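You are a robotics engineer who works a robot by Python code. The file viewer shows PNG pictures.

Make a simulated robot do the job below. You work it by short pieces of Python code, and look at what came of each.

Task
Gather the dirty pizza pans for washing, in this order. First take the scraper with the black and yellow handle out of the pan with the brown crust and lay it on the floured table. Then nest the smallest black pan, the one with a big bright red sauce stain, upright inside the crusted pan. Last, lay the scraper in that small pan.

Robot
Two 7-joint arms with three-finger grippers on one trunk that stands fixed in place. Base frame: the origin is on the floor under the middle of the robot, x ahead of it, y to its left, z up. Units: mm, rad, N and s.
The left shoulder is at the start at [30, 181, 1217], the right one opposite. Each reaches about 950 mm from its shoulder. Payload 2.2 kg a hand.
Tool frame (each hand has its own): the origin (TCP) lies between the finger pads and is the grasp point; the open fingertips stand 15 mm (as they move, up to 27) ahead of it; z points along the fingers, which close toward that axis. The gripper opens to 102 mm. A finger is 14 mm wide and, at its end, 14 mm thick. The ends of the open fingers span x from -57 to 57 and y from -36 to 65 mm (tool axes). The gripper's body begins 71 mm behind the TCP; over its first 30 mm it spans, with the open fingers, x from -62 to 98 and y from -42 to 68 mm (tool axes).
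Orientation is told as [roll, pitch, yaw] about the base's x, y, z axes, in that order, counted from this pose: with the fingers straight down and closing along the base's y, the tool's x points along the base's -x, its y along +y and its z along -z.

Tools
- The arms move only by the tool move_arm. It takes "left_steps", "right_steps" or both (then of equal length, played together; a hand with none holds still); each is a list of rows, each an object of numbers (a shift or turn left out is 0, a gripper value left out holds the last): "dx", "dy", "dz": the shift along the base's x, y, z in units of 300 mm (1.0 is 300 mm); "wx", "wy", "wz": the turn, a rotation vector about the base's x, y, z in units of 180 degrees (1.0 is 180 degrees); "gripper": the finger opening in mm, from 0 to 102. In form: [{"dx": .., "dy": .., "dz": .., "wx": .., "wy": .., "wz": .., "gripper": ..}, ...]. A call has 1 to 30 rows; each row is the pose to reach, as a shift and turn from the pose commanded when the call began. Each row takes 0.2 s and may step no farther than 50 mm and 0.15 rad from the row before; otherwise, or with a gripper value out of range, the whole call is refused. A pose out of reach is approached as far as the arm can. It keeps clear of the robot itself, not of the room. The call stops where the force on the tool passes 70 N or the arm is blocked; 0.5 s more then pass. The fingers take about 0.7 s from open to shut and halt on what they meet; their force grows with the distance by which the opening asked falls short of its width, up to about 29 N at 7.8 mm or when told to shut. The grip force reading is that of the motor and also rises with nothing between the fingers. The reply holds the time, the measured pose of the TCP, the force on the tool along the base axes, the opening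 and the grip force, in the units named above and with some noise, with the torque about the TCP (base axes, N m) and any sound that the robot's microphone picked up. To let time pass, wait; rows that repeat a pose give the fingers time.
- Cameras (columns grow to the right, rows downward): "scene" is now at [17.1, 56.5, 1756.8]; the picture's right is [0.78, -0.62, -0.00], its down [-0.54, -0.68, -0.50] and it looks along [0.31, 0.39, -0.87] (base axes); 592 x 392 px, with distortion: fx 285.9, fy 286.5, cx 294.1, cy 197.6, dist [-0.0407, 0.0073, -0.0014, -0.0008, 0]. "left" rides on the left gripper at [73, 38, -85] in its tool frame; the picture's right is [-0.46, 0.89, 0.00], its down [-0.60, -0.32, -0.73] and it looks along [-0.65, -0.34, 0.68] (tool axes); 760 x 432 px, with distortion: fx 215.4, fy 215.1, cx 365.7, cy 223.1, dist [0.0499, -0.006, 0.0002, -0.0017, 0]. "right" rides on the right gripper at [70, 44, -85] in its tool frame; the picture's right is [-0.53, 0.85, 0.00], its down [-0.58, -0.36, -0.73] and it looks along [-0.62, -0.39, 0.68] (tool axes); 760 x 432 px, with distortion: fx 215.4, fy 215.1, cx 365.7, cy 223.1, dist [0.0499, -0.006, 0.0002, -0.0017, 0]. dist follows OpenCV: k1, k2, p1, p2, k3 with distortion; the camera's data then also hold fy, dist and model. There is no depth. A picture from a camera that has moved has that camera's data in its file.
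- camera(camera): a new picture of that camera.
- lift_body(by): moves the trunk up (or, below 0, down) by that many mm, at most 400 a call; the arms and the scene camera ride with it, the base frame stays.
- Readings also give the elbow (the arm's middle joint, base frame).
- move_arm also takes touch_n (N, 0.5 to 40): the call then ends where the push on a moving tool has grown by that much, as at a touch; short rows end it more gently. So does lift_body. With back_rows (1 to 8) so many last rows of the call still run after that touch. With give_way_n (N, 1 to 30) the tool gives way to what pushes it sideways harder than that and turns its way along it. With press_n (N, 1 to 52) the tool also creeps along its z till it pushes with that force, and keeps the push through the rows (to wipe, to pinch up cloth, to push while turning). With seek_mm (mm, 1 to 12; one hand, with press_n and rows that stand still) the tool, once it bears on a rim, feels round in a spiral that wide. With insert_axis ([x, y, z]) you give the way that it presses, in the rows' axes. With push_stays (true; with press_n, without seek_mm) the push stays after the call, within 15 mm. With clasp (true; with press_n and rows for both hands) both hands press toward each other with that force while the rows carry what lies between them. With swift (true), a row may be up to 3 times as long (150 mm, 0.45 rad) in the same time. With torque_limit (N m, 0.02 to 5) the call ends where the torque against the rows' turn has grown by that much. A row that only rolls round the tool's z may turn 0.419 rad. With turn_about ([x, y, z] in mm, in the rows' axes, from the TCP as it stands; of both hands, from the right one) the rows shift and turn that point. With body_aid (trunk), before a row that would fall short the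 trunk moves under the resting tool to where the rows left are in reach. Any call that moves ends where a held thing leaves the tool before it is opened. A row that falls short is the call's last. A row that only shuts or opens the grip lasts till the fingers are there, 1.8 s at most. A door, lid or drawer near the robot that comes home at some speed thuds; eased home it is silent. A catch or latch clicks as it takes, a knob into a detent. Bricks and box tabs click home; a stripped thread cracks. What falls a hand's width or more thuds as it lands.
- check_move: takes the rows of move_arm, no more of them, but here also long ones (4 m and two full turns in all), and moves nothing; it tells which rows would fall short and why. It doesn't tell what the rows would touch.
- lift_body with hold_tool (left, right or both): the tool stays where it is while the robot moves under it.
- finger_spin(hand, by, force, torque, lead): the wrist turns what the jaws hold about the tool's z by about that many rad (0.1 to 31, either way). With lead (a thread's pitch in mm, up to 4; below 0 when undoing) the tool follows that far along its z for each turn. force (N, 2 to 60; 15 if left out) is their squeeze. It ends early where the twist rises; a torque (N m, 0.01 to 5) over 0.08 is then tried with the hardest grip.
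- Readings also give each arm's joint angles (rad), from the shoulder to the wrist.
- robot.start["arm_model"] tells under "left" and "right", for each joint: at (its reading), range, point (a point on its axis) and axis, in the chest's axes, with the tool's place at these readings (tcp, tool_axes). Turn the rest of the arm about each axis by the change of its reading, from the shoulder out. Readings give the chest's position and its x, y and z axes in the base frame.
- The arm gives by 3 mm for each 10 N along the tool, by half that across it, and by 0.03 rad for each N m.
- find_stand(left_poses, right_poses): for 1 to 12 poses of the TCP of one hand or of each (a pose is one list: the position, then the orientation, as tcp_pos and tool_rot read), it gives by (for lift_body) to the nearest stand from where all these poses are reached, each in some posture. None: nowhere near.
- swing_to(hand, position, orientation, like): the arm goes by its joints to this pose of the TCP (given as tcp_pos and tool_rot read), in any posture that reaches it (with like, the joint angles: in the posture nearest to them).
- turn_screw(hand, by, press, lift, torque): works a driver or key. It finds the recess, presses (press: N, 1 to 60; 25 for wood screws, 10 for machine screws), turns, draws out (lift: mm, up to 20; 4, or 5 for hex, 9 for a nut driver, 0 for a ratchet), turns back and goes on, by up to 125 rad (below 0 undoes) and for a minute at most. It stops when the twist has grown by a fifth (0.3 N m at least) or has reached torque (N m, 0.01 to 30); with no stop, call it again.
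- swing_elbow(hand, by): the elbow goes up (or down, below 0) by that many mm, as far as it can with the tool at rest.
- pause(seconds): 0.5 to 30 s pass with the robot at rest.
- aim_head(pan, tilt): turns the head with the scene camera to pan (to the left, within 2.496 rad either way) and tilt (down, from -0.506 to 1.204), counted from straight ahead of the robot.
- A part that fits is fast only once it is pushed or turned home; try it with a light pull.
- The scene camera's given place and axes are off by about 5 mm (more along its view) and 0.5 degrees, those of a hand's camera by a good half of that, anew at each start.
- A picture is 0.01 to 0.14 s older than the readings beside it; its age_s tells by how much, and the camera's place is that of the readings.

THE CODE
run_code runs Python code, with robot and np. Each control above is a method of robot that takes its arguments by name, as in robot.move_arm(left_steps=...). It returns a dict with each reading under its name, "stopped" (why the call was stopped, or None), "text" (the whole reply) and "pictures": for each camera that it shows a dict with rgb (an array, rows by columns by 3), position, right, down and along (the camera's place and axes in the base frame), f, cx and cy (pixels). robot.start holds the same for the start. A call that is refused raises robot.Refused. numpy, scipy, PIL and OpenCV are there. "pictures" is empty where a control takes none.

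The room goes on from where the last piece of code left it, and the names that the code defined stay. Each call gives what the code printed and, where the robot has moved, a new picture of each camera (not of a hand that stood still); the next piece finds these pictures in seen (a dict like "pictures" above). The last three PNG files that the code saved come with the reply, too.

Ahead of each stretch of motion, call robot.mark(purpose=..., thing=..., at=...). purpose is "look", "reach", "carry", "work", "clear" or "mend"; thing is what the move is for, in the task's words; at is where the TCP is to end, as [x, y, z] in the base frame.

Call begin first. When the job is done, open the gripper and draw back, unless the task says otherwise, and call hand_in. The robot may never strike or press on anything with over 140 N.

Request:
begin()

```text
The code runs in /workdir/runs/start0.
time_s: 0.0
left_tcp_pos: [370.2, 548.9, 1203.0]
left_tool_rot: [-0.001, 0.002, 0.0]
left_wrist_force: [-0.1, -0.1, 1.2]
left_moment: [0.02, 0.03, 0.03]
left_opening: 100.0
left_gripper_force: 0.1
left_joint angles: [0.67, 0.096, 0.059, 1.628, -0.298, 1.15, -0.576]
left_elbow: [95.6, 356.8, 1542.7]
right_tcp_pos: [494.2, 30.6, 1137.2]
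right_tool_rot: [0.001, 0.001, 0.002]
right_wrist_force: [-0.7, 0.2, 0.0]
right_moment: [-0.02, 0.0, -0.02]
right_opening: 99.7
right_gripper_force: 0.0
right_joint angles: [-0.496, 0.41, 0.424, 1.456, -0.354, 1.051, 0.703]
right_elbow: [239.9, -167.1, 1508.8]
trunk travel left (down, up): [-301.0, 239.0]
chest position: [3.5, 1.7, 1215.4]
chest axes: [[1.0, 0.0002, -0.0025], [-0.0002, 1.0, -0.0017], [0.0025, 0.0017, 1.0]]
head pan, tilt: [0.899, 1.047]
at 0 s; pictures: scene, right, left
```

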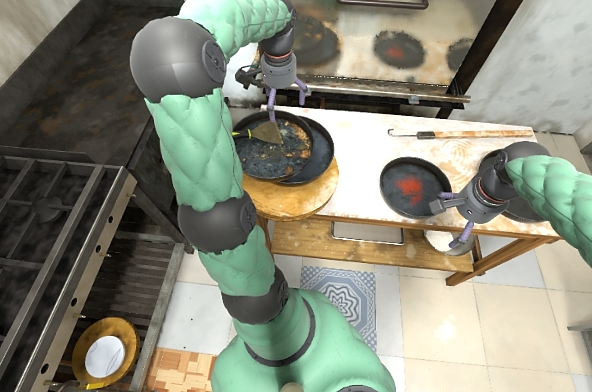

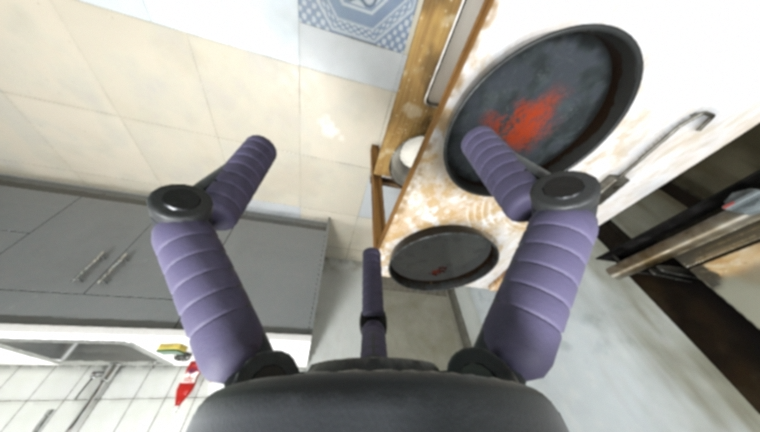

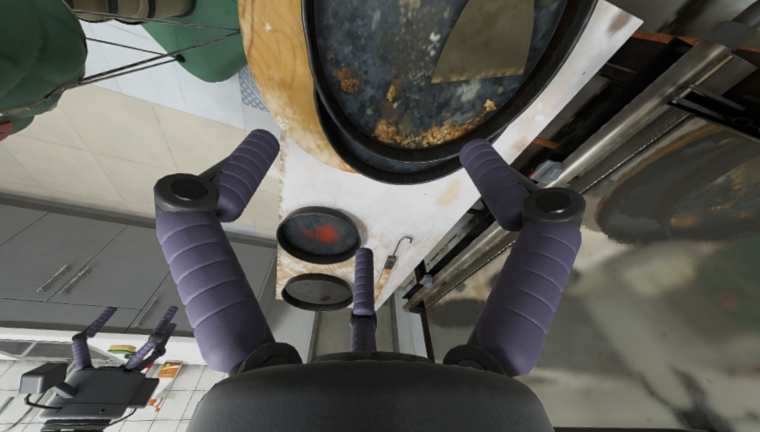

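```python
import cv2, json
from PIL import Image
S=robot.start
print(S.keys())
for k,p in S['pictures'].items():
    print(k,{a:(b if a!='rgb' else b.shape) for a,b in p.items()})
print(S['arm_model'])
def crop(p,box,scale,name):
    im=Image.fromarray(np.asarray(p['rgb']).astype(np.uint8)).crop(box)
    im=im.resize((int(im.width*scale),int(im.height*scale)),Image.BICUBIC); im.save(name)
P0=S['pictures']
crop(P0['scene'],(200,80,380,240),6,'a.png')
crop(P0['scene'],(360,100,580,280),5,'b.png')
crop(P0['left'],(230,0,660,330),3,'c.png')
```

```text
dict_keys(['stopped', 'text', 'time_s', 'left_tcp_pos', 'left_tool_rot', 'left_wrist_force', 'left_moment', 'left_opening', 'left_gripper_force', 'left_joint angles', 'left_elbow', 'right_tcp_pos', 'right_tool_rot', 'right_wrist_force', 'right_moment', 'right_opening', 'right_gripper_force', 'right_joint angles', 'right_elbow', 'trunk travel left (down, up)', 'chest position', 'chest axes', 'head pan, tilt', 'pictures', 'arm_model'])
scene {'position': array([  17.1,   56.5, 1756.8]), 'right': array([ 0.7824, -0.6228, -0.0009]), 'down': array([-0.5407, -0.6784, -0.4974]), 'along': array([ 0.3091,  0.3896, -0.8675]), 'f': 285.9, 'cx': 294.1, 'cy': 197.6, 'fy': 286.5, 'dist': array([-0.0407,  0.0073, -0.0014, -0.0008,  0.    ]), 'model': 'radial', 'age_s': 0.113, 'rgb': (392, 592, 3)}
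right {'position': array([ 424.6,   74.3, 1221.6]), 'right': array([ 5.335e-01,  8.459e-01, -8.000e-04]), 'down': array([ 0.5778, -0.3638,  0.7306]), 'along': array([ 0.6176, -0.3901, -0.6828]), 'f': 215.4, 'cx': 365.7, 'cy': 223.1, 'fy': 215.1, 'dist': array([ 0.0499, -0.006 ,  0.0002, -0.0017,  0.    ]), 'model': 'radial', 'age_s': 0.14, 'rgb': (432, 760, 3)}
left {'position': array([ 297.5,  586.3, 1287.3]), 'right': array([4.643e-01, 8.857e-01, 1.000e-04]), 'down': array([ 0.6046, -0.317 ,  0.7308]), 'along': array([ 0.6472, -0.3392, -0.6827]), 'f': 215.4, 'cx': 365.7, 'cy': 223.1, 'fy': 215.1, 'dist': array([ 0.0499, -0.006 ,  0.0002, -0.0017,  0.    ]), 'model': 'radial', 'age_s': 0.138, 'rgb': (432, 760, 3)}
{'left': {'at': [0.67003, 0.09669, 0.05952, 1.62787, -0.29828, 1.15, -0.57613], 'range': [[-2.25147, 2.25147], [-1.46608, 2.05949], [-0.45379, 1.65806], [0.03491, 2.56563], [-2.86234, 2.86234], [-2.00713, 2.00713], [-3.00197, 3.00197]], 'point': [[27.3, 122.0, -155.7], [26.9, 179.2, 1.7], [40.6, 253.3, 173.1], [92.5, 353.3, 327.3], [183.6, 425.8, 315.8], [363.8, 542.9, 220.8], [364.1, 543.1, 150.8]], 'axis': [[-0.0024, 0.3413, 0.94], [-0.6204, 0.7367, -0.2691], [-0.6204, 0.7367, -0.2691], [-0.6204, 0.7367, -0.2691], [-0.767, -0.4983, 0.4042], [-0.5449, 0.8385, -0.0003], [-0.004, -0.0023, 1.0]], 'slides': [False, False, False, False, False, False, False], 'tcp': [364.7, 543.4, -7.7], 'tool_axes': [[-1.0, -0.0002, -0.004], [-0.0002, 1.0, 0.0023], [0.004, 0.0023, -1.0]]}, 'right': {'at': [-0.49567, 0.40998, 0.42394, 1.45595, -0.355, 1.05034, 0.70372], 'range': [[-2.25147, 2.25147], [-1.46608, 2.05949], [-0.45379, 1.65806], [0.03491, 2.56563], [-2.86234, 2.86234], [-2.00713, 2.00713], [-3.00197, 3.00197]], 'point': [[27.3, -125.6, -156.1], [26.9, -183.3, 1.1], [92.1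, -209.2, 174.7], [236.2, -169.5, 293.6], [331.5, -105.9, 270.1], [487.4, 26.4, 154.2], [487.6, 26.5, 84.2]], 'axis': [[0.0024, 0.3445, -0.9388], [-0.4764, 0.8258, 0.3018], [-0.4764, 0.8258, 0.3018], [-0.4764, 0.8258, 0.3018], [0.6632, 0.5629, -0.4932], [-0.6473, 0.7622, -0.0006], [0.0039, 0.0026, -1.0]], 'slides': [False, False, False, False, False, False, False], 'tcp': [488.2, 26.9, -74.3], 'tool_axes': [[-1.0, -0.0003, -0.0039], [-0.0003, 1.0, 0.0026], [0.0039, 0.0026, -1.0]]}}
at 0 s; pictures: a.png, b.png, c.png
```

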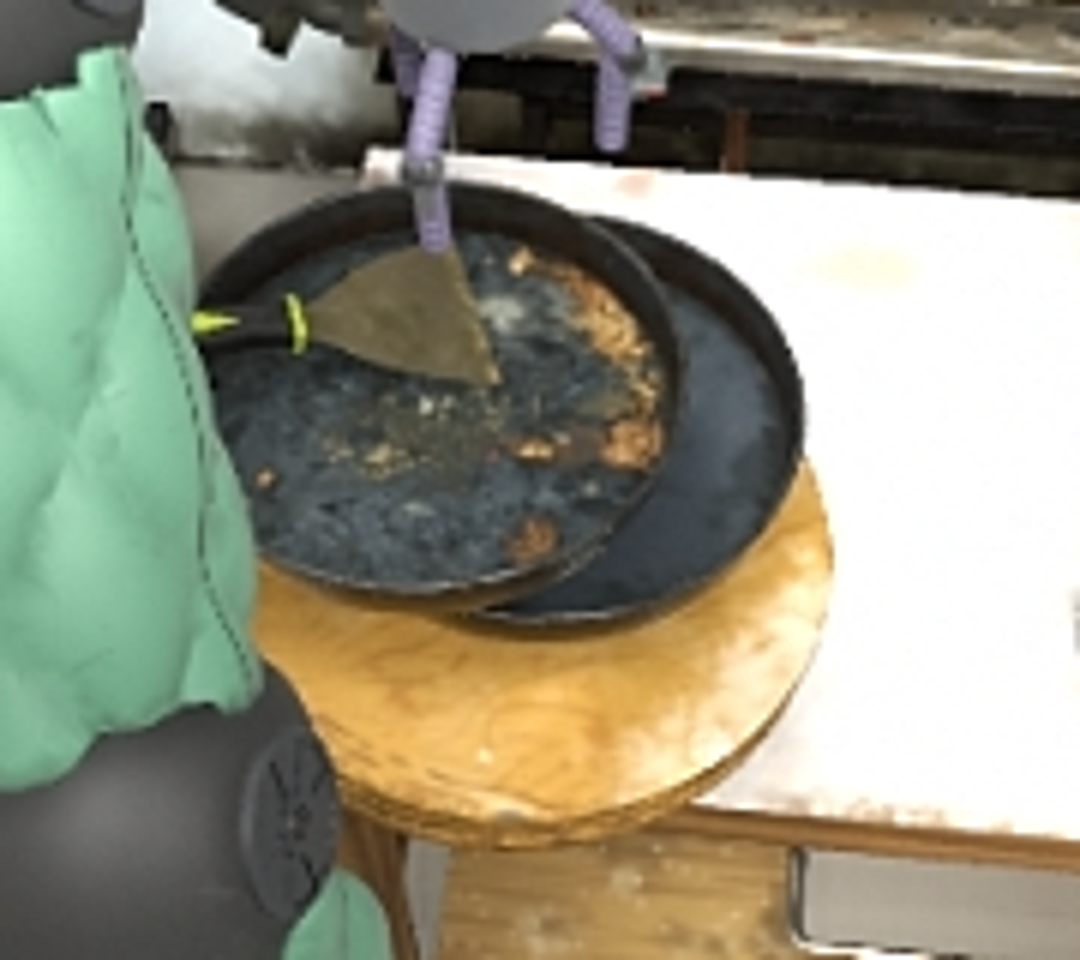

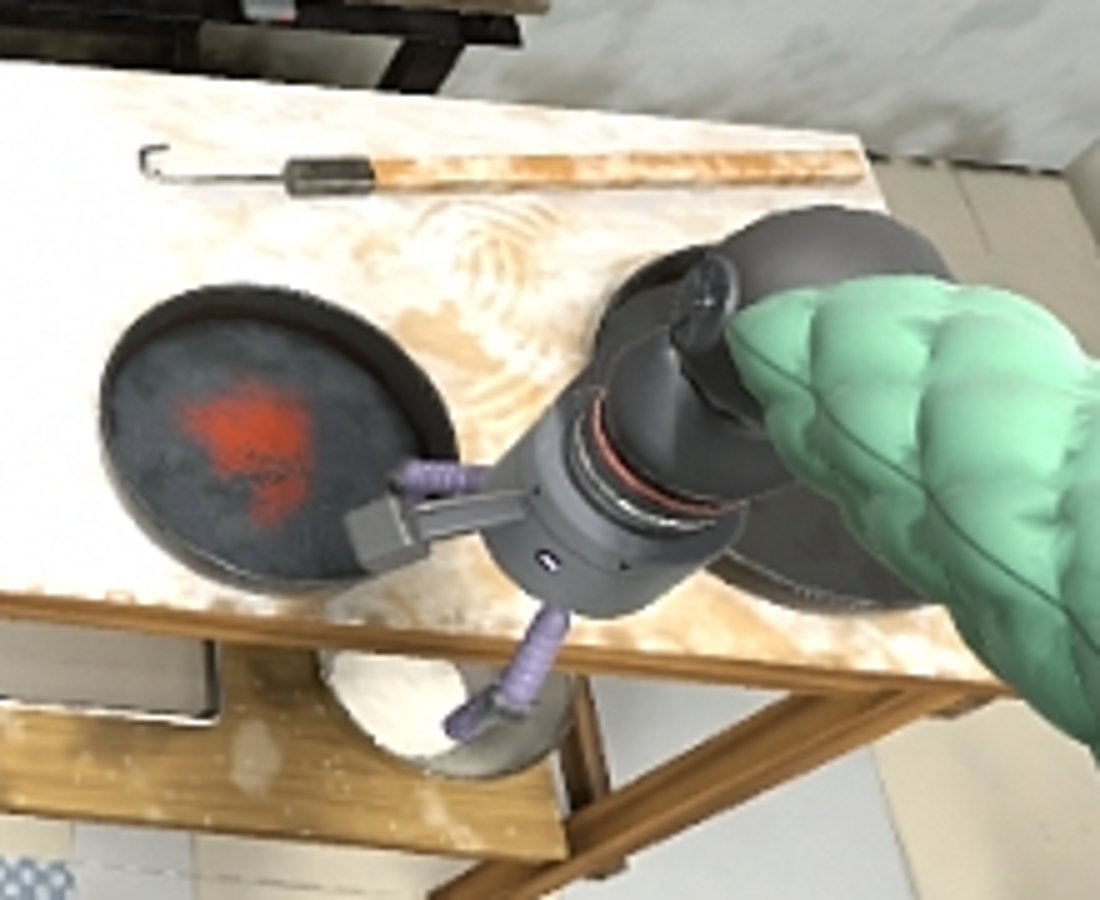

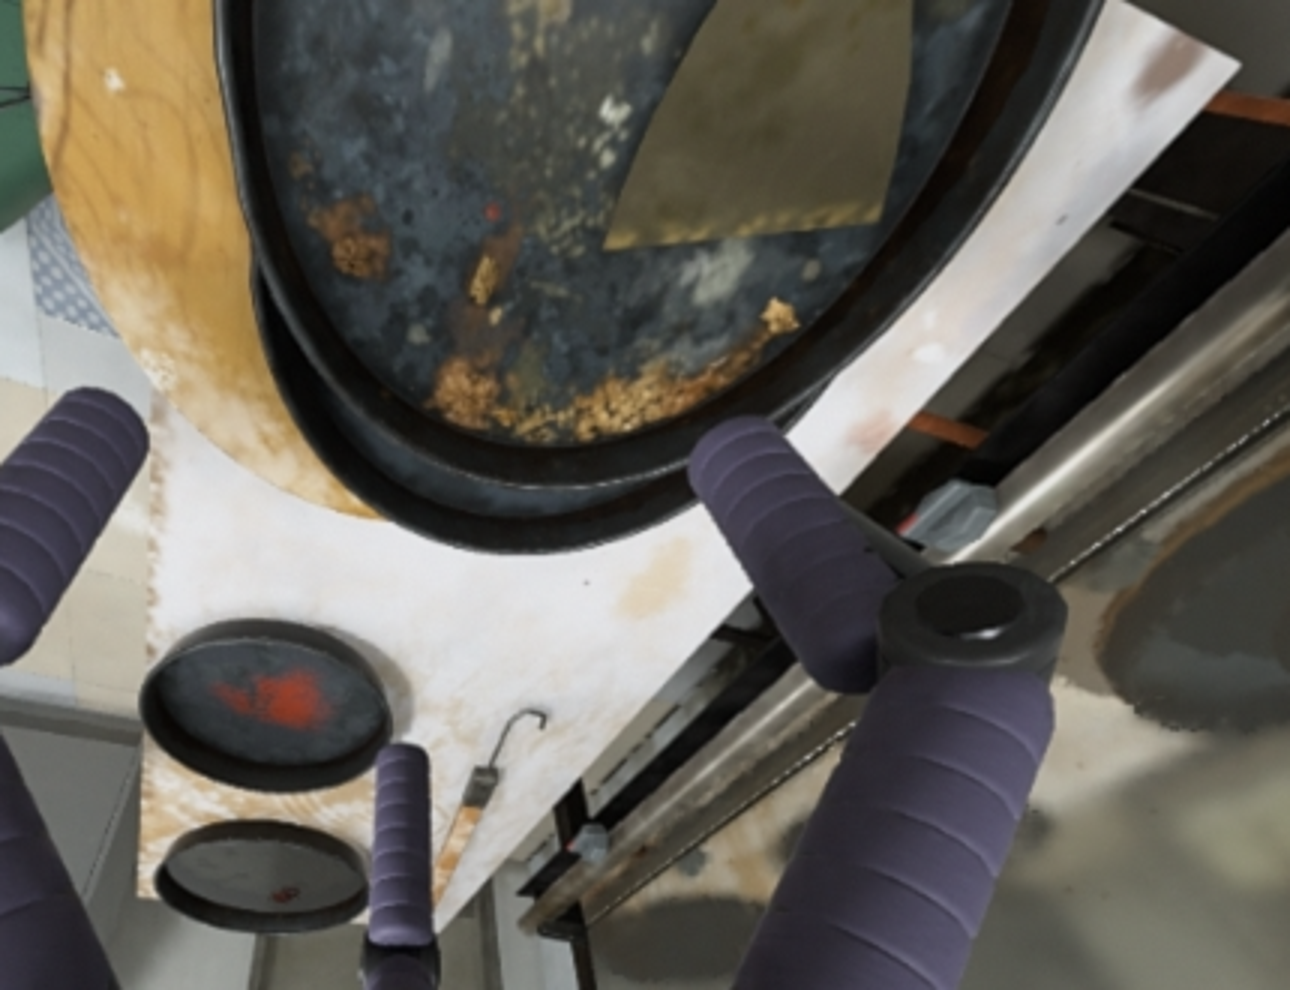

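```python
np.set_printoptions(precision=1,suppress=True)
def KD(p): return np.array([[p['f'],0,p['cx']],[0,p.get('fy',p['f']),p['cy']],[0,0,1.]]), np.array(p['dist'],float)
def Rm(p): return np.array([p['right'],p['down'],p['along']]).T
def ray(p,uv):
    K,D=KD(p)
    n=cv2.undistortPointsIter(np.array([[uv]],float),K,D,None,None,(3,100,1e-9))[0,0]
    d=Rm(p)@np.array([n[0],n[1],1]); return np.array(p['position'],float),d/np.linalg.norm(d)
def proj(p,X):
    X=np.atleast_2d(np.array(X,float)); K,D=KD(p)
    c=(X-p['position'])@Rm(p)
    return cv2.projectPoints(c,np.zeros(3),np.zeros(3),K,D)[0][:,0]
def onz(p,uv,z):
    o,d=ray(p,uv); return o+d*(z-o[2])/d[2]
def tri(*obs):
    A=np.zeros((3,3));b=np.zeros(3);rs=[]
    for p,uv in obs:
        o,d=ray(p,uv);M=np.eye(3)-np.outer(d,d);A+=M;b+=M@o;rs.append((o,M))
    X=np.linalg.solve(A,b); return X,[round(float(np.linalg.norm(M@(X-o))),1) for o,M in rs]
def C(x0,y0,s): return lambda u,v:(x0+(u+.5)/s-.5,y0+(v+.5)/s-.5)
a=C(200,80,6);b=C(360,100,5);c=C(230,0,3)
sc,L,R=P0['scene'],P0['left'],P0['right']
for n,u,v in [('bladeA',a(497,383),c(604,249)),('bladeB',a(452,245),c(880,220)),('blob',a(521,262),c(778,316)),('red',a(493,456),c(493,211)),('white',a(430,404),c(613,108)),('crust',a(535,542),c(357,250)),('crust3',a(535,449),c(485,278)),('hook',b(165,147),c(543,727)),('corner',a(368,150),c(1240,65)),('stain',a(868,268),c(657,578)),('ferr',b(288,177),c(486,768))]:
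    print(n,*tri((sc,u),(L,v)))
print('hook r',tri((sc,b(165,147)),(R,(699,129))))
crop(P0['right'],(370,0,740,310),3.5,'a.png')
```

```text
bladeA [413.9 623.7 949.7] [0.7, 0.7]
bladeB [455.9 725.6 958.6] [0.6, 0.6]
blob [478.5 686.3 958.2] [2.0, 2.0]
red [380.3 585.1 942.9] [0.0, 0.0]
white [372.2 638.6 946.2] [0.9, 0.9]
crust [365.4 524.  935.9] [1.0, 1.0]
crust3 [401.9 572.3 945. ] [0.3, 0.3]
hook [866.4 459.  853.9] [6.7, 6.7]
corner [479.2 855.9 931.4] [0.8, 0.8]
stain [731.8 614.1 838.8] [9.6, 9.6]
ferr [921.1 371.4 850.5] [10.5, 10.5]
hook r (array([908.7, 481.4, 813.6]), [3.7, 3.7])
at 0 s; pictures: a.png
```

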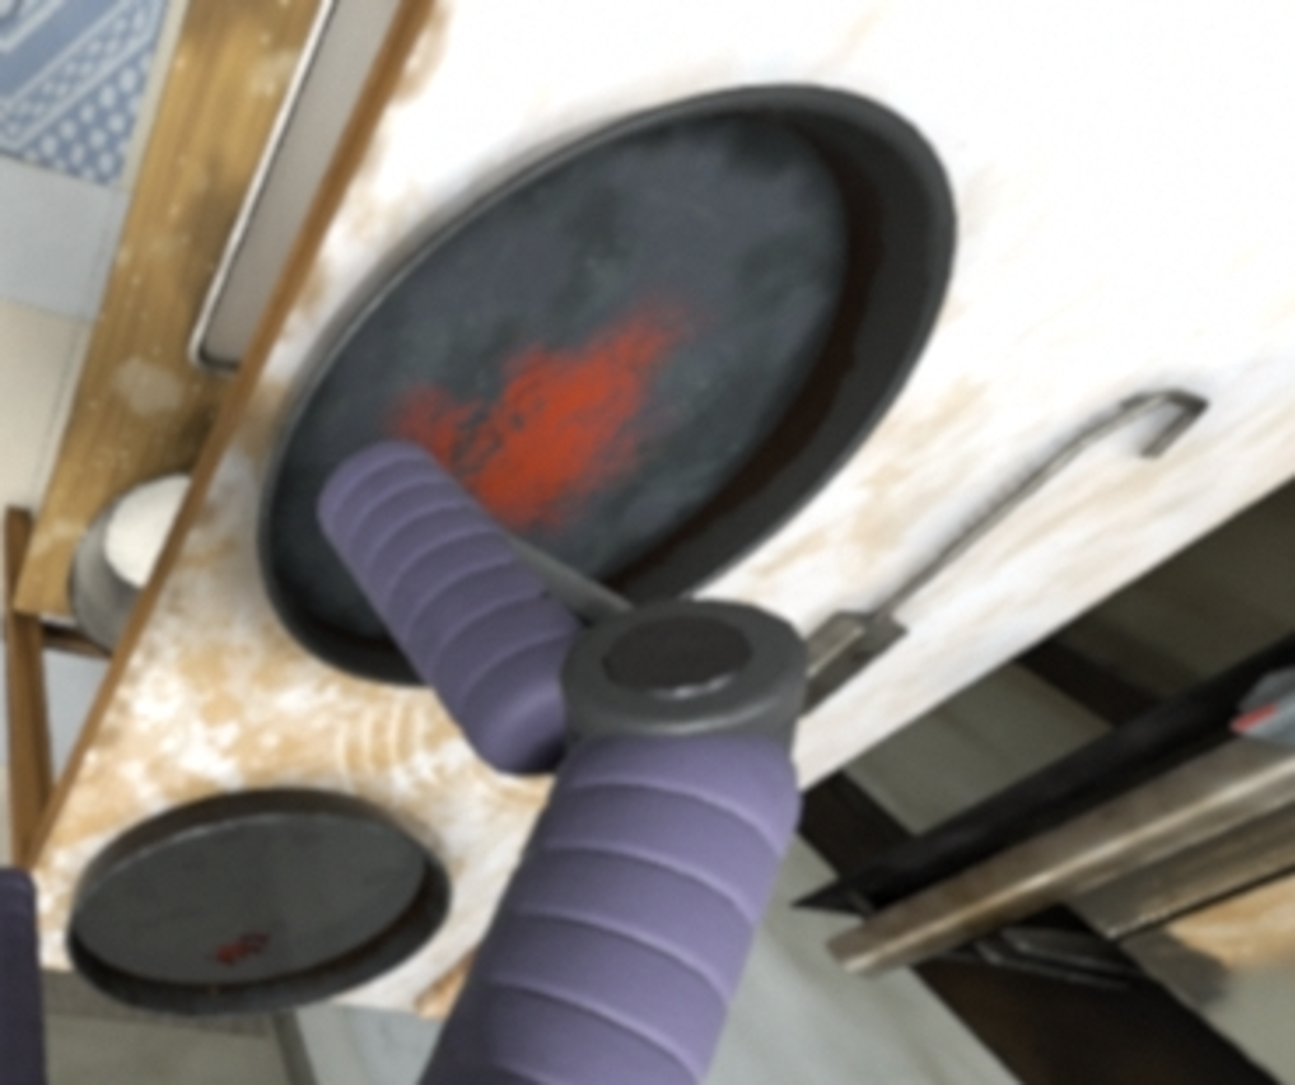

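```python
from scipy.optimize import least_squares
r_=C(370,0,3.5)
def fitcircle(obs,x0,tilt=False):
    rs=[ray(p,uv) for p,uv in obs]
    O=np.array([r[0] for r in rs]);Dd=np.array([r[1] for r in rs])
    def res(x):
        n=np.array([x[4],x[5],1.]) if tilt else np.array([0,0,1.]);n/=np.linalg.norm(n)
        t=((x[:3]-O)@n)/(Dd@n); X=O+Dd*t[:,None]
        return np.linalg.norm(X-x[:3],axis=1)-x[3]
    s=least_squares(res,list(x0)+([0,0] if tilt else [])); return s.x,s.fun
sm=[(sc,b(*u)) for u in [(101,410),(112,355),(150,310),(225,285),(300,296),(370,335),(425,390),(452,440),(120,480),(170,540),(240,577),(300,585)]]
smR=[(R,r_(*u)) for u in [(800,86),(880,108),(935,165),(956,235),(935,335),(870,445),(790,530),(720,588),(400,685),(320,665),(275,610),(264,530),(285,430),(350,325),(450,228),(560,155),(680,103)]]
smL=[(L,c(*u)) for u in [(140,708),(160,752),(210,780),(280,790),(340,780),(380,750),(392,720)]]
for o in (sm+smR,sm+smL,sm+smR+smL):
    x,f=fitcircle(o,[700,250,880,140]);print(x,f)
cr=[(sc,a(*u)) for u in [(205,282),(260,230),(340,195),(480,184),(560,208),(630,255),(675,320),(685,380),(668,460),(620,530),(540,577),(450,592),(360,590),(280,565)]]
crL=[(L,c(*u)) for u in [(218,30),(225,130),(250,250),(295,350),(370,435),(470,480),(570,490),(660,475),(850,360),(960,245),(1040,135),(1095,25)]]
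x,f=fitcircle(cr+crL,[370,660,980,170],True);print(x,x[4:]*100,f)
xc=x
for z in (830,840,850,860):
    print(z,'corner',onz(sc,a(368,150),z),onz(L,c(1240,65),z),'hook',onz(sc,b(165,147),z),onz(L,c(543,727),z),onz(R,r_(1148,452),z))
print(tri((sc,b(165,147)),(R,r_(1148,452))), tri((sc,b(288,177)),(R,r_(875,620))))
print('stain tip',tri((sc,b(183,413)),(R,r_(672,315))),tri((sc,b(272,520)),(R,r_(400,415))))
```

```text
[720.  216.3 856.3 134.1] [-3.7 -0.2  4.2  7.1  4.3 -2.  -2.8 -0.4 -4.7 -4.4 -6.1 -9.7  1.8 -0.
 -2.  -1.8 -2.2 -2.2 -2.1  0.  -3.4  2.2  1.8  2.   6.1  6.6  5.   3.6
  2.9]
[702.8 216.7 875.8 126.1] [ -2.7   0.6   5.6  10.    9.    4.7   5.5   8.7  -2.7  -0.9  -0.7  -2.8
   3.5   4.9  -1.4 -12.7 -14.7 -11.5  -2.2]
[707.3 211.9 869.1 129.2] [ -0.7   4.    9.6  13.3  10.6   3.9   2.1   3.3  -3.3  -4.1  -6.3  -9.8
  -0.3  -1.8  -3.2  -2.6  -2.2  -1.4  -0.6   1.9  -0.9   3.8   2.7   1.9
   5.    4.9   2.9   1.4   0.7   2.    4.8  -0.5 -11.5 -13.9 -12.   -3.6]
[372.8 632.7 976.7 149.3  -0.   -0.1] [-0.7 -8.1] [ 4.7  4.   1.4  2.5  2.9  3.6  3.5  0.9 -0.4  1.3  0.3 -2.9  0.4  3.8
 -5.3 -4.  -0.8  2.3  3.9 -0.1 -1.8 -1.7 -5.3 -5.2 -3.6 -4.3]
830 corner [534.9 953.9 830. ] [532.1 932.7 830. ] hook [897.9 473.9 830. ] [886.7 451.5 830. ] [882.3 462.1 830. ]
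840 corner [529.4 944.2 840. ] [526.9 925.1 840. ] hook [888.4 469.4 840. ] [873.8 454.4 840. ] [870.6 452.2 840. ]
850 corner [523.8 934.6 850. ] [521.8 917.5 850. ] hook [878.9 464.8 850. ] [860.9 457.4 850. ] [859.  442.3 850. ]
860 corner [518.2 924.9 860. ] [516.7 910.  860. ] hook [869.4 460.3 860. ] [848.  460.3 860. ] [847.3 432.4 860. ]
(array([911.6, 483.1, 809.9]), [4.1, 4.1]) (array([984.6, 396. , 799.1]), [2.3, 2.3])
stain tip (array([695.8, 278.5, 823.9]), [6.8, 6.8]) (array([660.8, 166.9, 846. ]), [8.0, 8.0])
at 0 s; pictures: none, as the robot has not moved
```

```python
from scipy.spatial.transform import Rotation as Rot
R0=np.diag([-1.,1,-1])
def toolR(rpy): return Rot.from_euler('xyz',rpy).as_matrix()@R0
def tips(pos,rpy,op,z=8):
    r=op/2+7
    return np.array([np.array(pos)+toolR(rpy)@np.array([r*np.cos(t),r*np.sin(t),z]) for t in np.radians([90,210,330])])
def show(p,box,scale,name,pts=(),lines=()):
    im=Image.fromarray(np.asarray(p['rgb']).astype(np.uint8)).crop(box)
    im=np.array(im.resize((int(im.width*scale),int(im.height*scale)),Image.BICUBIC))
    f=lambda X:((proj(p,X)-np.array(box[:2])+.5)*scale-.5)
    for X in pts:
        u=f(X)[0]; cv2.drawMarker(im,(int(round(u[0])),int(round(u[1]))),(255,0,0),cv2.MARKER_CROSS,12,1)
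    for Ln in lines:
        u=np.round(f(Ln)).astype(np.int32); cv2.polylines(im,[u],False,(0,255,255),1)
    Image.fromarray(im).save(name)
def circ(c,r,n=(0,0,1)):
    n=np.array(n,float);n/=np.linalg.norm(n);e1=np.cross([0,1,0],n);e1/=np.linalg.norm(e1);e2=np.cross(n,e1)
    t=np.linspace(0,2*np.pi,90);return np.array(c)+r*(np.outer(np.cos(t),e1)+np.outer(np.sin(t),e2))
def avgpic(cam,n=6):
    ps=[robot.camera(camera=cam)['pictures'][cam] for _ in range(n)]
    p=dict(ps[-1]); p['rgb']=np.mean([np.asarray(q['rgb'],float) for q in ps],0)
    for k in('position','right','down','along'): p[k]=np.mean([q[k] for q in ps],0)
    return p
sc=avgpic('scene');L=avgpic('left');R=avgpic('right')
for p in (sc,L,R): print(p['position'],p['along']*1000)
tl=tips(S['left_tcp_pos'],S['left_tool_rot'],100);tr=tips(S['right_tcp_pos'],S['right_tool_rot'],100)
show(sc,(220,50,500,270),4.5,'a.png',list(tl)+list(tr))
show(L,(0,0,760,432),2,'b.png',list(tl)+list(tr))
show(R,(0,0,760,432),2,'c.png',list(tr))
```

```text
[  17.1   56.5 1756.8] [ 309.1  389.6 -867.5]
[ 297.5  586.3 1287.3] [ 647.2 -339.2 -682.7]
[ 424.6   74.3 1221.6] [ 617.6 -390.1 -682.8]
at 0 s; pictures: a.png, b.png, c.png
```

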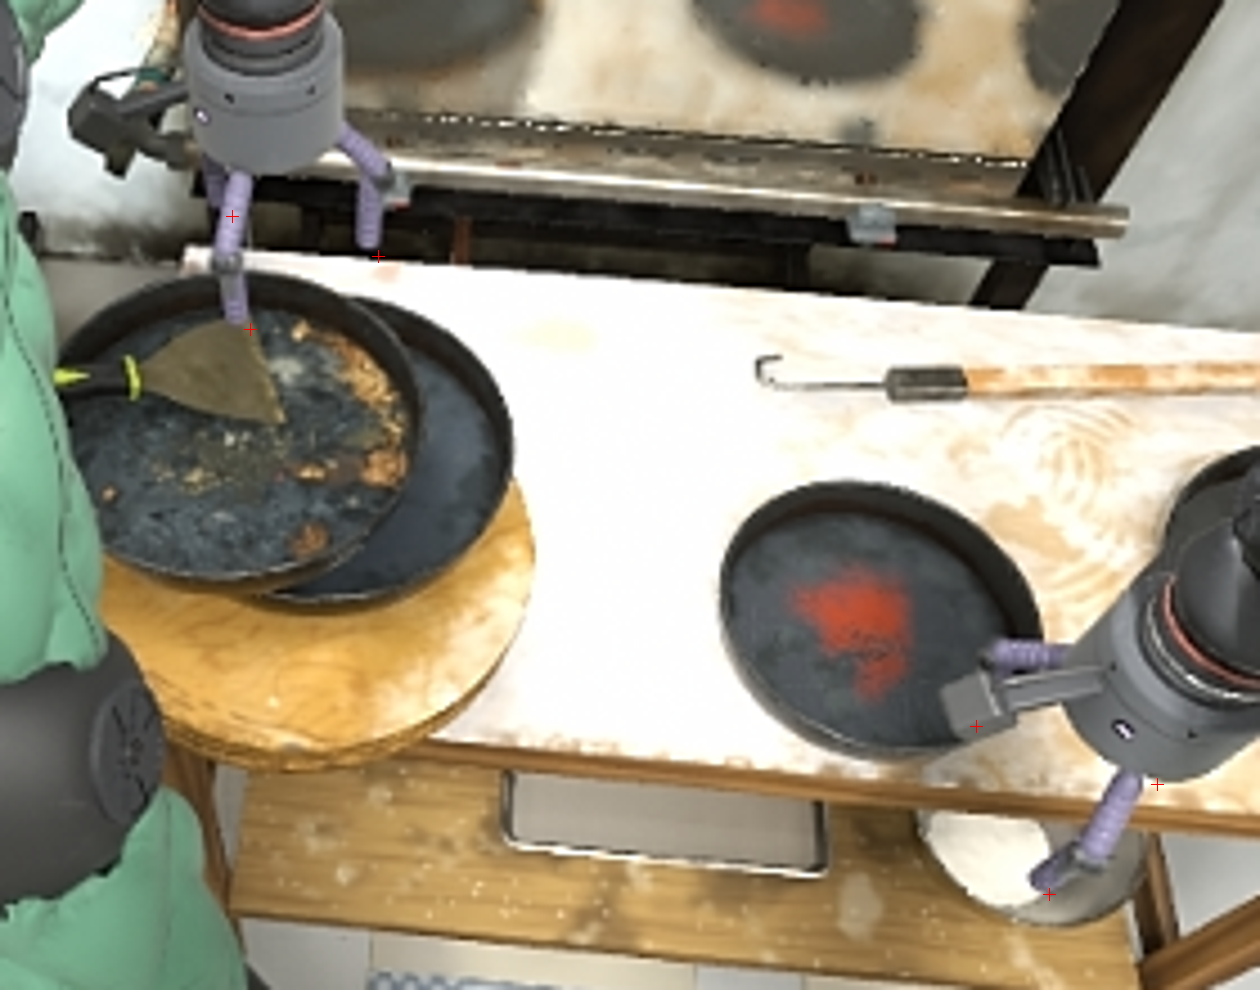

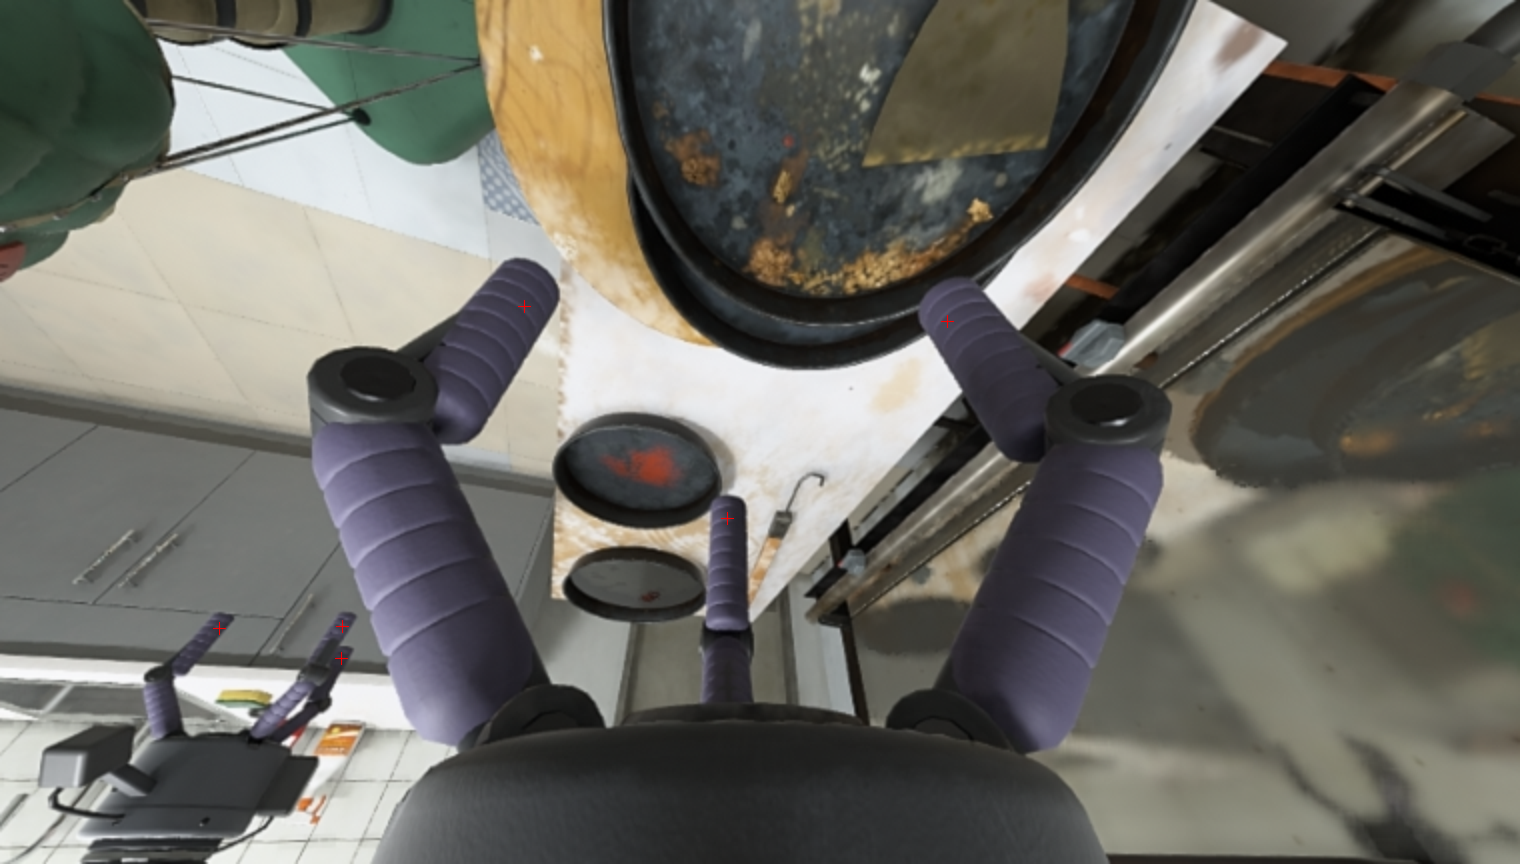

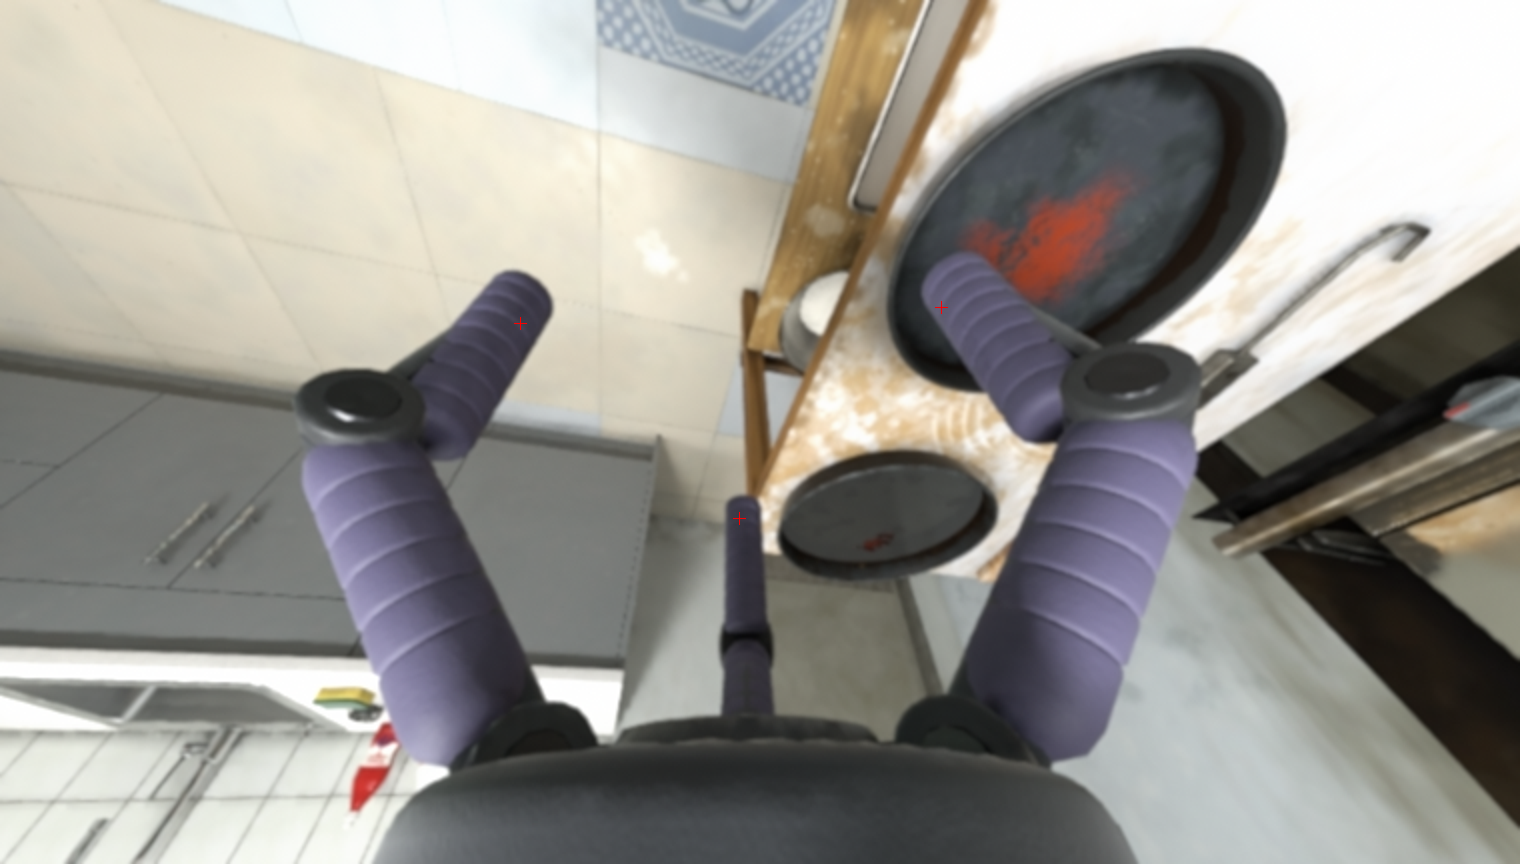

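```python
corr={'scene':np.zeros(6),'left':np.zeros(6),'right':np.zeros(6)}
def fix(p,x):
    q=dict(p);M=Rm(p);q['position']=np.array(p['position'])+M@x[:3]
    M2=M@Rot.from_rotvec(np.radians(x[3:6])).as_matrix()
    q['right'],q['down'],q['along']=M2.T;return q
d=C(220,50,4.5);h=C(0,0,2)
tl=tips(S['left_tcp_pos'],S['left_tool_rot'],100,13);tr=tips(S['right_tcp_pos'],S['right_tool_rot'],100,13)
views={'s':('scene',sc),'l':('left',L),'r':('right',R)}
known=[('s',d(237,316),tl[2],.7),('s',d(368,241),tl[1],.7),('s',d(1042,881),tr[2],.7),('l',h(226,619),tr[2],1),('l',h(347,617),tr[0],1),('l',h(346,651),tr[1],1)]
for k in known: print(k[1],proj(views[k[0]][1],k[2]))
matches={'bladeA':{'s':a(497,383),'l':c(604,249)},'blob':{'s':a(521,262),'l':c(778,316)},'red':{'s':a(493,456),'l':c(493,211)},'white':{'s':a(430,404),'l':c(613,108)},'crust3':{'s':a(535,449),'l':c(485,278)},
'hook':{'s':b(165,147),'l':c(543,727),'r':r_(1148,452)},'stain':{'s':a(868,268),'l':c(657,578)},'ferr':{'s':b(288,177),'l':c(486,768),'r':r_(875,620)},
'sauce':{'s':b(183,413),'r':r_(672,315)},'pink':{'s':d(387,272),'l':c(872,436)}}
circles={'small':([('s',u) for _,u in sm]+[('r',u) for _,u in smR]+[('l',u) for _,u in smL],[707,212,869,129,0,0],True),
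'crust':([('s',u) for _,u in cr]+[('l',u) for _,u in crL],list(xc),False)}
def bundle(verbose=True):
    cams=list(corr);mk=list(matches);ck=list(circles)
    x0=np.concatenate([corr[k] for k in cams]+[tri(*[(views[v][1],u) for v,u in matches[m].items()])[0] for m in mk]+[circles[k][1] for k in ck])
    def res(x):
        cx={k:x[6*i:6*i+6] for i,k in enumerate(cams)}
        V={v:fix(p,cx[k]) for v,(k,p) in views.items()}
        out=[cx['scene']/[4,4,6,.5,.5,.5],cx['left']/[2.2,2.2,3.5,.3,.3,.3],cx['right']/[2.2,2.2,3.5,.3,.3,.3]]
        for v,u,X,s in known: out.append((proj(V[v],X)[0]-u)/s)
        o=18
        for m in mk:
            for v,u in matches[m].items(): out.append((proj(V[v],x[o:o+3])[0]-u)/.6)
            o+=3
        for k in ck:
            y=x[o:o+6];o+=6
            cc=circ(y[:3],y[3],(y[4],y[5],1))
            pr={v:proj(V[v],cc) for v in set(v for v,_ in circles[k][0])}
            for v,u in circles[k][0]:
                A=pr[v][:-1];B=pr[v][1:];e=B-A;t=np.clip(((u-A)*e).sum(1)/(e*e).sum(1),0,1);dd=u-(A+e*t[:,None]);i=np.argmin((dd*dd).sum(1))
                out.append([(dd[i,0]*e[i,1]-dd[i,1]*e[i,0])/np.linalg.norm(e[i])/.7])
            if circles[k][2]: out.append(y[4:6]/.001)
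        return np.concatenate(out)
    s=least_squares(res,x0,loss='soft_l1',f_scale=2,x_scale='jac');x=s.x
    for i,k in enumerate(cams): corr[k]=x[6*i:6*i+6];print(k,np.round(corr[k],2).tolist())
    o=18;out={}
    for m in mk: out[m]=x[o:o+3];o+=3
    for k in ck: out[k]=x[o:o+6];o+=6
    for k,v in out.items(): print(k,np.round(v,3).tolist() if len(v)>3 else v)
    print('rms',np.sqrt(np.mean(s.fun**2)),'max',np.abs(s.fun).max())
    return out
B=bundle()
scf,Lf,Rf=fix(sc,corr['scene']),fix(L,corr['left']),fix(R,corr['right'])
print('corner',tri((scf,a(368,150)),(Lf,c(1240,65))))
```

```text
(272.27777777777777, 119.83333333333333) [[275.2 124. ]]
(301.3888888888889, 103.16666666666666) [[303.5 107.8]]
(451.16666666666663, 245.38888888888889) [[451.7 248.9]]
(112.75, 309.25) [[111.7 310.6]]
(173.25, 308.25) [[172.3 309.9]]
(172.75, 325.25) [[171.8 326.1]]
scene [3.39, -1.1, 5.96, -0.72, 0.1, 0.39]
left [-1.88, -1.83, -0.26, -0.28, 0.03, -0.27]
right [0.45, -0.32, 1.33, 0.21, -0.44, 0.08]
bladeA [422.2 624.  923.1]
blob [494.7 695.1 920.7]
red [384.4 582.6 921.1]
white [375.5 640.2 920.8]
crust3 [407.  569.1 923.4]
hook [877.3 452.2 832.8]
stain [748.7 612.3 809. ]
ferr [931.2 362.5 833.9]
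sauce [670.8 259.3 848.1]
pink [666.5 776.7 826.3]
small [704.027, 205.372, 868.395, 128.479, -0.0, -0.0]
crust [380.618, 635.984, 953.071, 158.026, 0.024, -0.023]
rms 0.9156127210896372 max 3.277434413614372
corner (array([532.8, 934.8, 821.8]), [0.3, 0.3])
at 0 s; pictures: none, as the robot has not moved
```

```python
def top(p,z,box,s,name,pts=(),grid=50):
    # picture: up=+x, left=+y
    x0,x1,y0,y1=box
    xs=np.arange(x1,x0,-1/s);ys=np.arange(y1,y0,-1/s)
    Y,X=np.meshgrid(ys,xs);W=np.stack([X,Y,np.full_like(X,z)],-1).reshape(-1,3)
    cc=(W-p['position'])@Rm(p);xn=cc[:,0]/cc[:,2];yn=cc[:,1]/cc[:,2];r2=xn*xn+yn*yn;K,D=KD(p)
    g=1+D[0]*r2+D[1]*r2*r2
    u=(xn*g+2*D[2]*xn*yn+D[3]*(r2+2*xn*xn))*K[0,0]+K[0,2];v=(yn*g+D[2]*(r2+2*yn*yn)+2*D[3]*xn*yn)*K[1,1]+K[1,2]
    bad=(cc[:,2]<=0)|(r2>6);u[bad]=-10
    im=cv2.remap(np.asarray(p['rgb']).astype(np.uint8),u.reshape(X.shape).astype(np.float32),v.reshape(X.shape).astype(np.float32),cv2.INTER_CUBIC)
    ov=im.copy()
    for x in range(int(np.ceil(x0/grid)*grid),x1,grid):
        r=int((x1-x)*s);cv2.line(ov,(0,r),(im.shape[1],r),(0,200,255),1);cv2.putText(im,str(x),(2,r-2),0,.45,(255,0,255),1);cv2.putText(ov,str(x),(2,r-2),0,.45,(255,0,255),1)
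    for y in range(int(np.ceil(y0/grid)*grid),y1,grid):
        q=int((y1-y)*s);cv2.line(ov,(q,0),(q,im.shape[0]),(0,200,255),1);cv2.putText(im,str(y),(q+2,12),0,.45,(255,0,255),1);cv2.putText(ov,str(y),(q+2,12),0,.45,(255,0,255),1)
    im=cv2.addWeighted(im,.65,ov,.35,0)
    for P in pts: cv2.drawMarker(im,(int((y1-P[1])*s),int((x1-P[0])*s)),(255,0,0),cv2.MARKER_CROSS,12,1)
    Image.fromarray(im).save(name)
top(scf,828,(150,1150,-100,1000),1,'a.png')
top(scf,940,(180,580,430,850),2.4,'b.png')
print('bracket1',tri((scf,d(398,204)),(Lf,c(910,522))),'bracket2',tri((scf,d(882,242)),(Lf,c(576,845)),(Rf,r_(1250,718))))
print('bar end',tri((scf,d(1128,220)),(Lf,c(525,922)),(Rf,r_(840,958))))
for z in(935,945,955):print(z,onz(scf,a(297,322),z),onz(scf,a(195,322),z+10))
print(onz(Lf,c(604,249),922),onz(Lf,c(880,220),922))
```

```text
bracket1 (array([654.2, 752.1, 934.5]), [0.5, 0.5]) bracket2 (array([971.8, 443.2, 930.7]), [3.0, 4.8, 2.9])
bar end (array([1166.4,  316.4,  929.5]), [4.9, 2.3, 4.8])
935 [348.1 733.3 935. ] [295.2 765.  945. ]
945 [344.1 725.1 945. ] [291.8 756.3 955. ]
955 [340.1 716.8 955. ] [288.4 747.5 965. ]
[422.7 624.1 922. ] [472.  738.4 922. ]
at 0 s; pictures: a.png, b.png
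```

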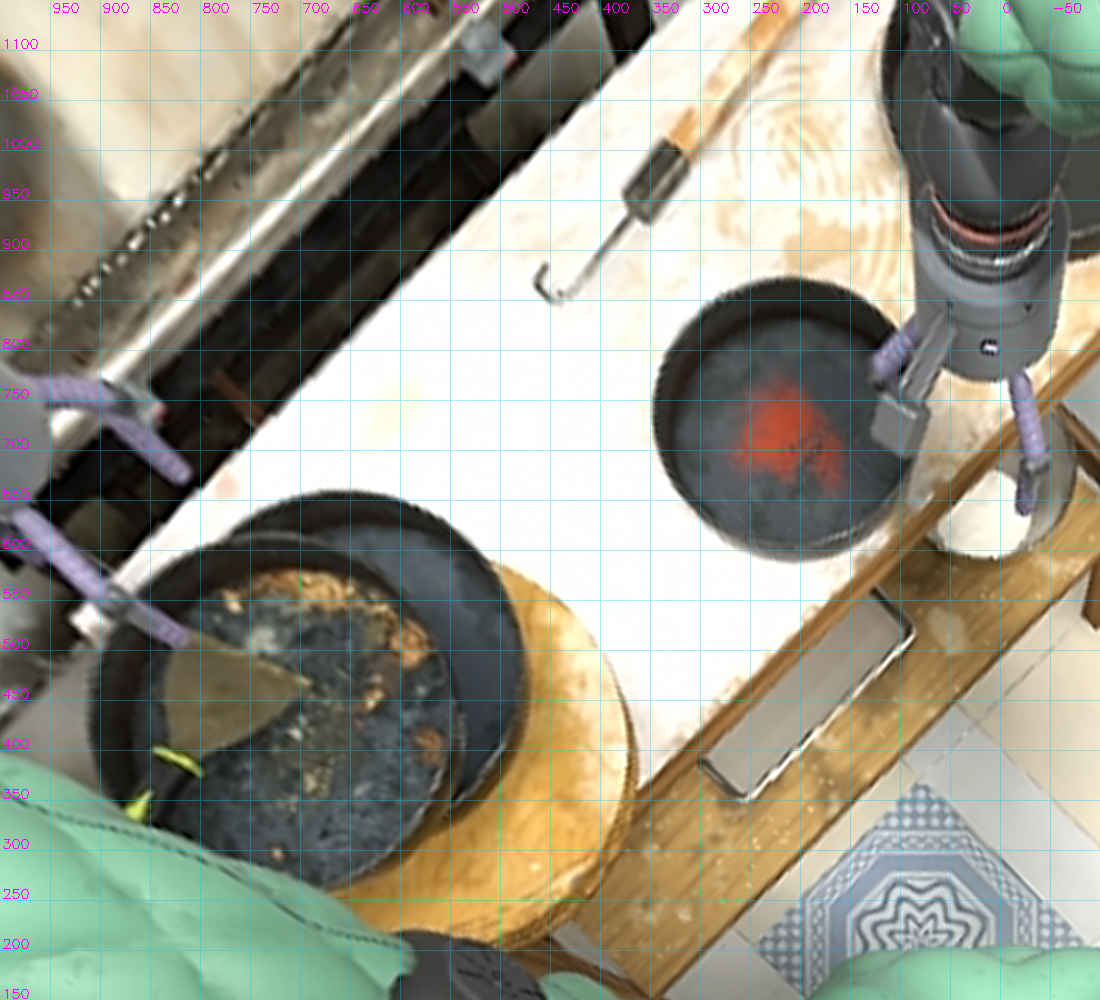

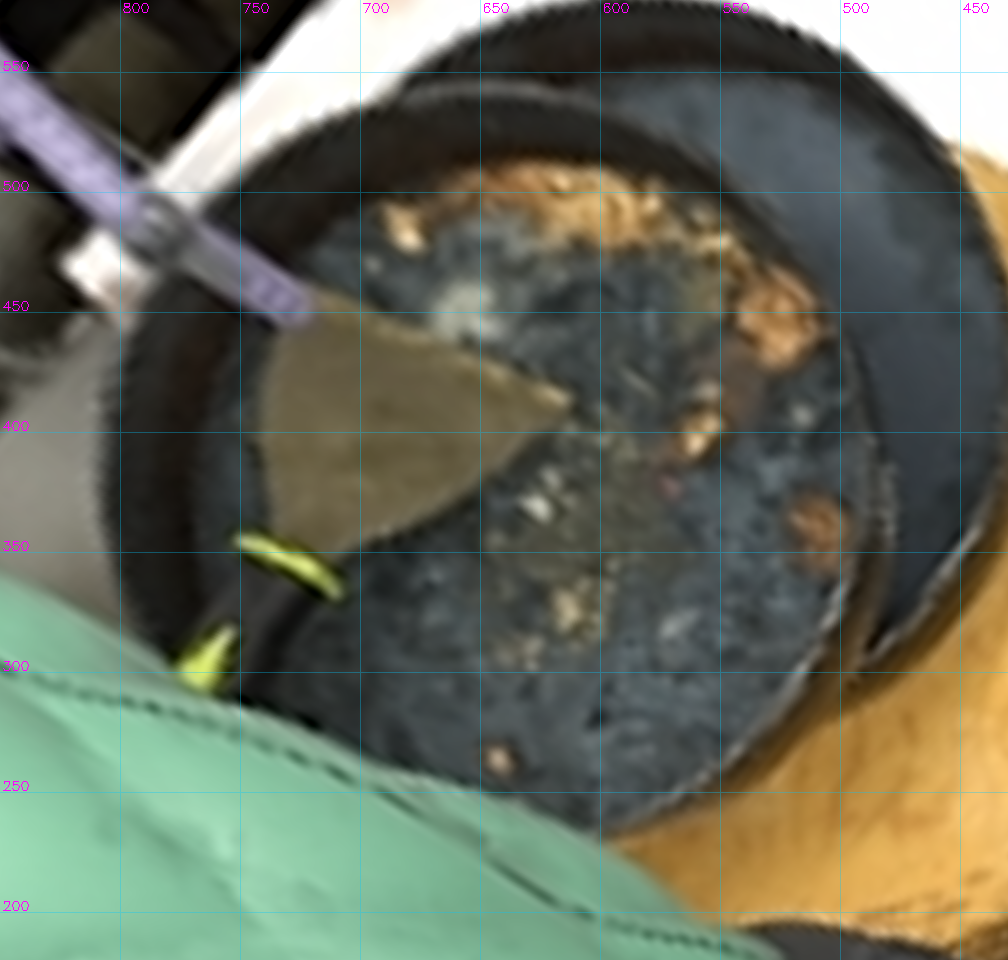

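```python
from scipy.spatial.transform import Slerp
from scipy.interpolate import PchipInterpolator
cmd={h_:[np.array(S[h_+'_tcp_pos'],float),Rot.from_euler('xyz',S[h_+'_tool_rot']),100.] for h_ in('left','right')}
def E(r,p,y): return Rot.from_euler('xyz',[r,p,y])
def plan(hand,wps,v=42,w=.13,nmin=2):
    # wps: (pos, rot or None, grip or None); smooth curve through them with eased ends
    P=[cmd[hand][0]];Q=[cmd[hand][1]];G=[cmd[hand][2]]
    for p,q,g in wps: P.append(np.array(p,float));Q.append(Q[-1] if q is None else q);G.append(G[-1] if g is None else g)
    rv=np.array([(q*Q[0].inv()).as_rotvec() for q in Q]);P=np.array(P)
    T=np.r_[0,np.cumsum([max(np.linalg.norm(P[i+1]-P[i])/v,np.linalg.norm(rv[i+1]-rv[i])/w,1e-3) for i in range(len(P)-1)])]
    f=PchipInterpolator(T,np.c_[P,rv,G]);tt=np.linspace(0,T[-1],600);F=f(tt)
    s=np.r_[0,np.cumsum(np.maximum(np.maximum(np.linalg.norm(np.diff(F[:,:3],axis=0),axis=1)/v,np.linalg.norm(np.diff(F[:,3:6],axis=0),axis=1)/w),1e-9))]
    n=max(nmin,int(np.ceil(s[-1]+2)))
    wt=np.minimum(1,np.minimum(np.arange(1,n+1),np.arange(n,0,-1))/3);u=np.cumsum(wt)/wt.sum()*s[-1]
    F=f(np.interp(u,s,tt))
    rows=[]
    useg=any(g is not None for _,_,g in wps)
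    for x in F:
        r=dict(zip(('dx','dy','dz'),map(float,(x[:3]-P[0])/300)));r.update(zip(('wx','wy','wz'),map(float,x[3:6]/np.pi)))
        if useg: r['gripper']=float(np.clip(x[6],0,102))
        rows.append(r)
    return rows,[P[-1],Q[-1],G[-1]]
def rep(r,hand):
    print('t',r['time_s'],'stopped',r['stopped'],*[f"{k}={r[hand+'_'+k]}" for k in('tcp_pos','tool_rot','wrist_force','moment','opening','gripper_force','elbow')])
def go(hand,wps,v=42,w=.13,nmin=2,**kw):
    global last
    rows,end=plan(hand,wps,v,w,nmin)
    r=robot.move_arm(**{hand+'_steps':rows},**kw);last=r
    cmd[hand]=end if not r['stopped'] else [np.array(r[hand+'_tcp_pos'],float),Rot.from_euler('xyz',r[hand+'_tool_rot']),end[2]]
    rep(r,hand);return r
def grip(hand,g):
    global last
    r=robot.move_arm(**{hand+'_steps':[{'gripper':g}]});cmd[hand][2]=g;last=r;rep(r,hand);return r
def chk(hand,wps):
    print(robot.check_move(**{hand+'_steps':plan(hand,wps)[0]})['text'])
wp=[((311,731,1045),E(0,0,-.41),60)]
chk('left',wp)
for hand,poses in [('left',[[311,731,960,0,0,-.41],[560,430,850,0,0,0],[580,230,860,0,0,1.3],[260,660,950,0,0,1.3]]),('right',[[704,80,860,0,0,0],[380,510,950,0,0,0],[380,510,1030,0,0,0]]),('right',[[620,110,860,0,0,0],[380,510,950,0,0,0]])]:
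    print(hand,robot.find_stand(**{hand+'_poses':poses})['text'])
```

```text
every row is in reach
left by: 0.0
right by: None
right by: None
at 0 s; pictures: scene
```

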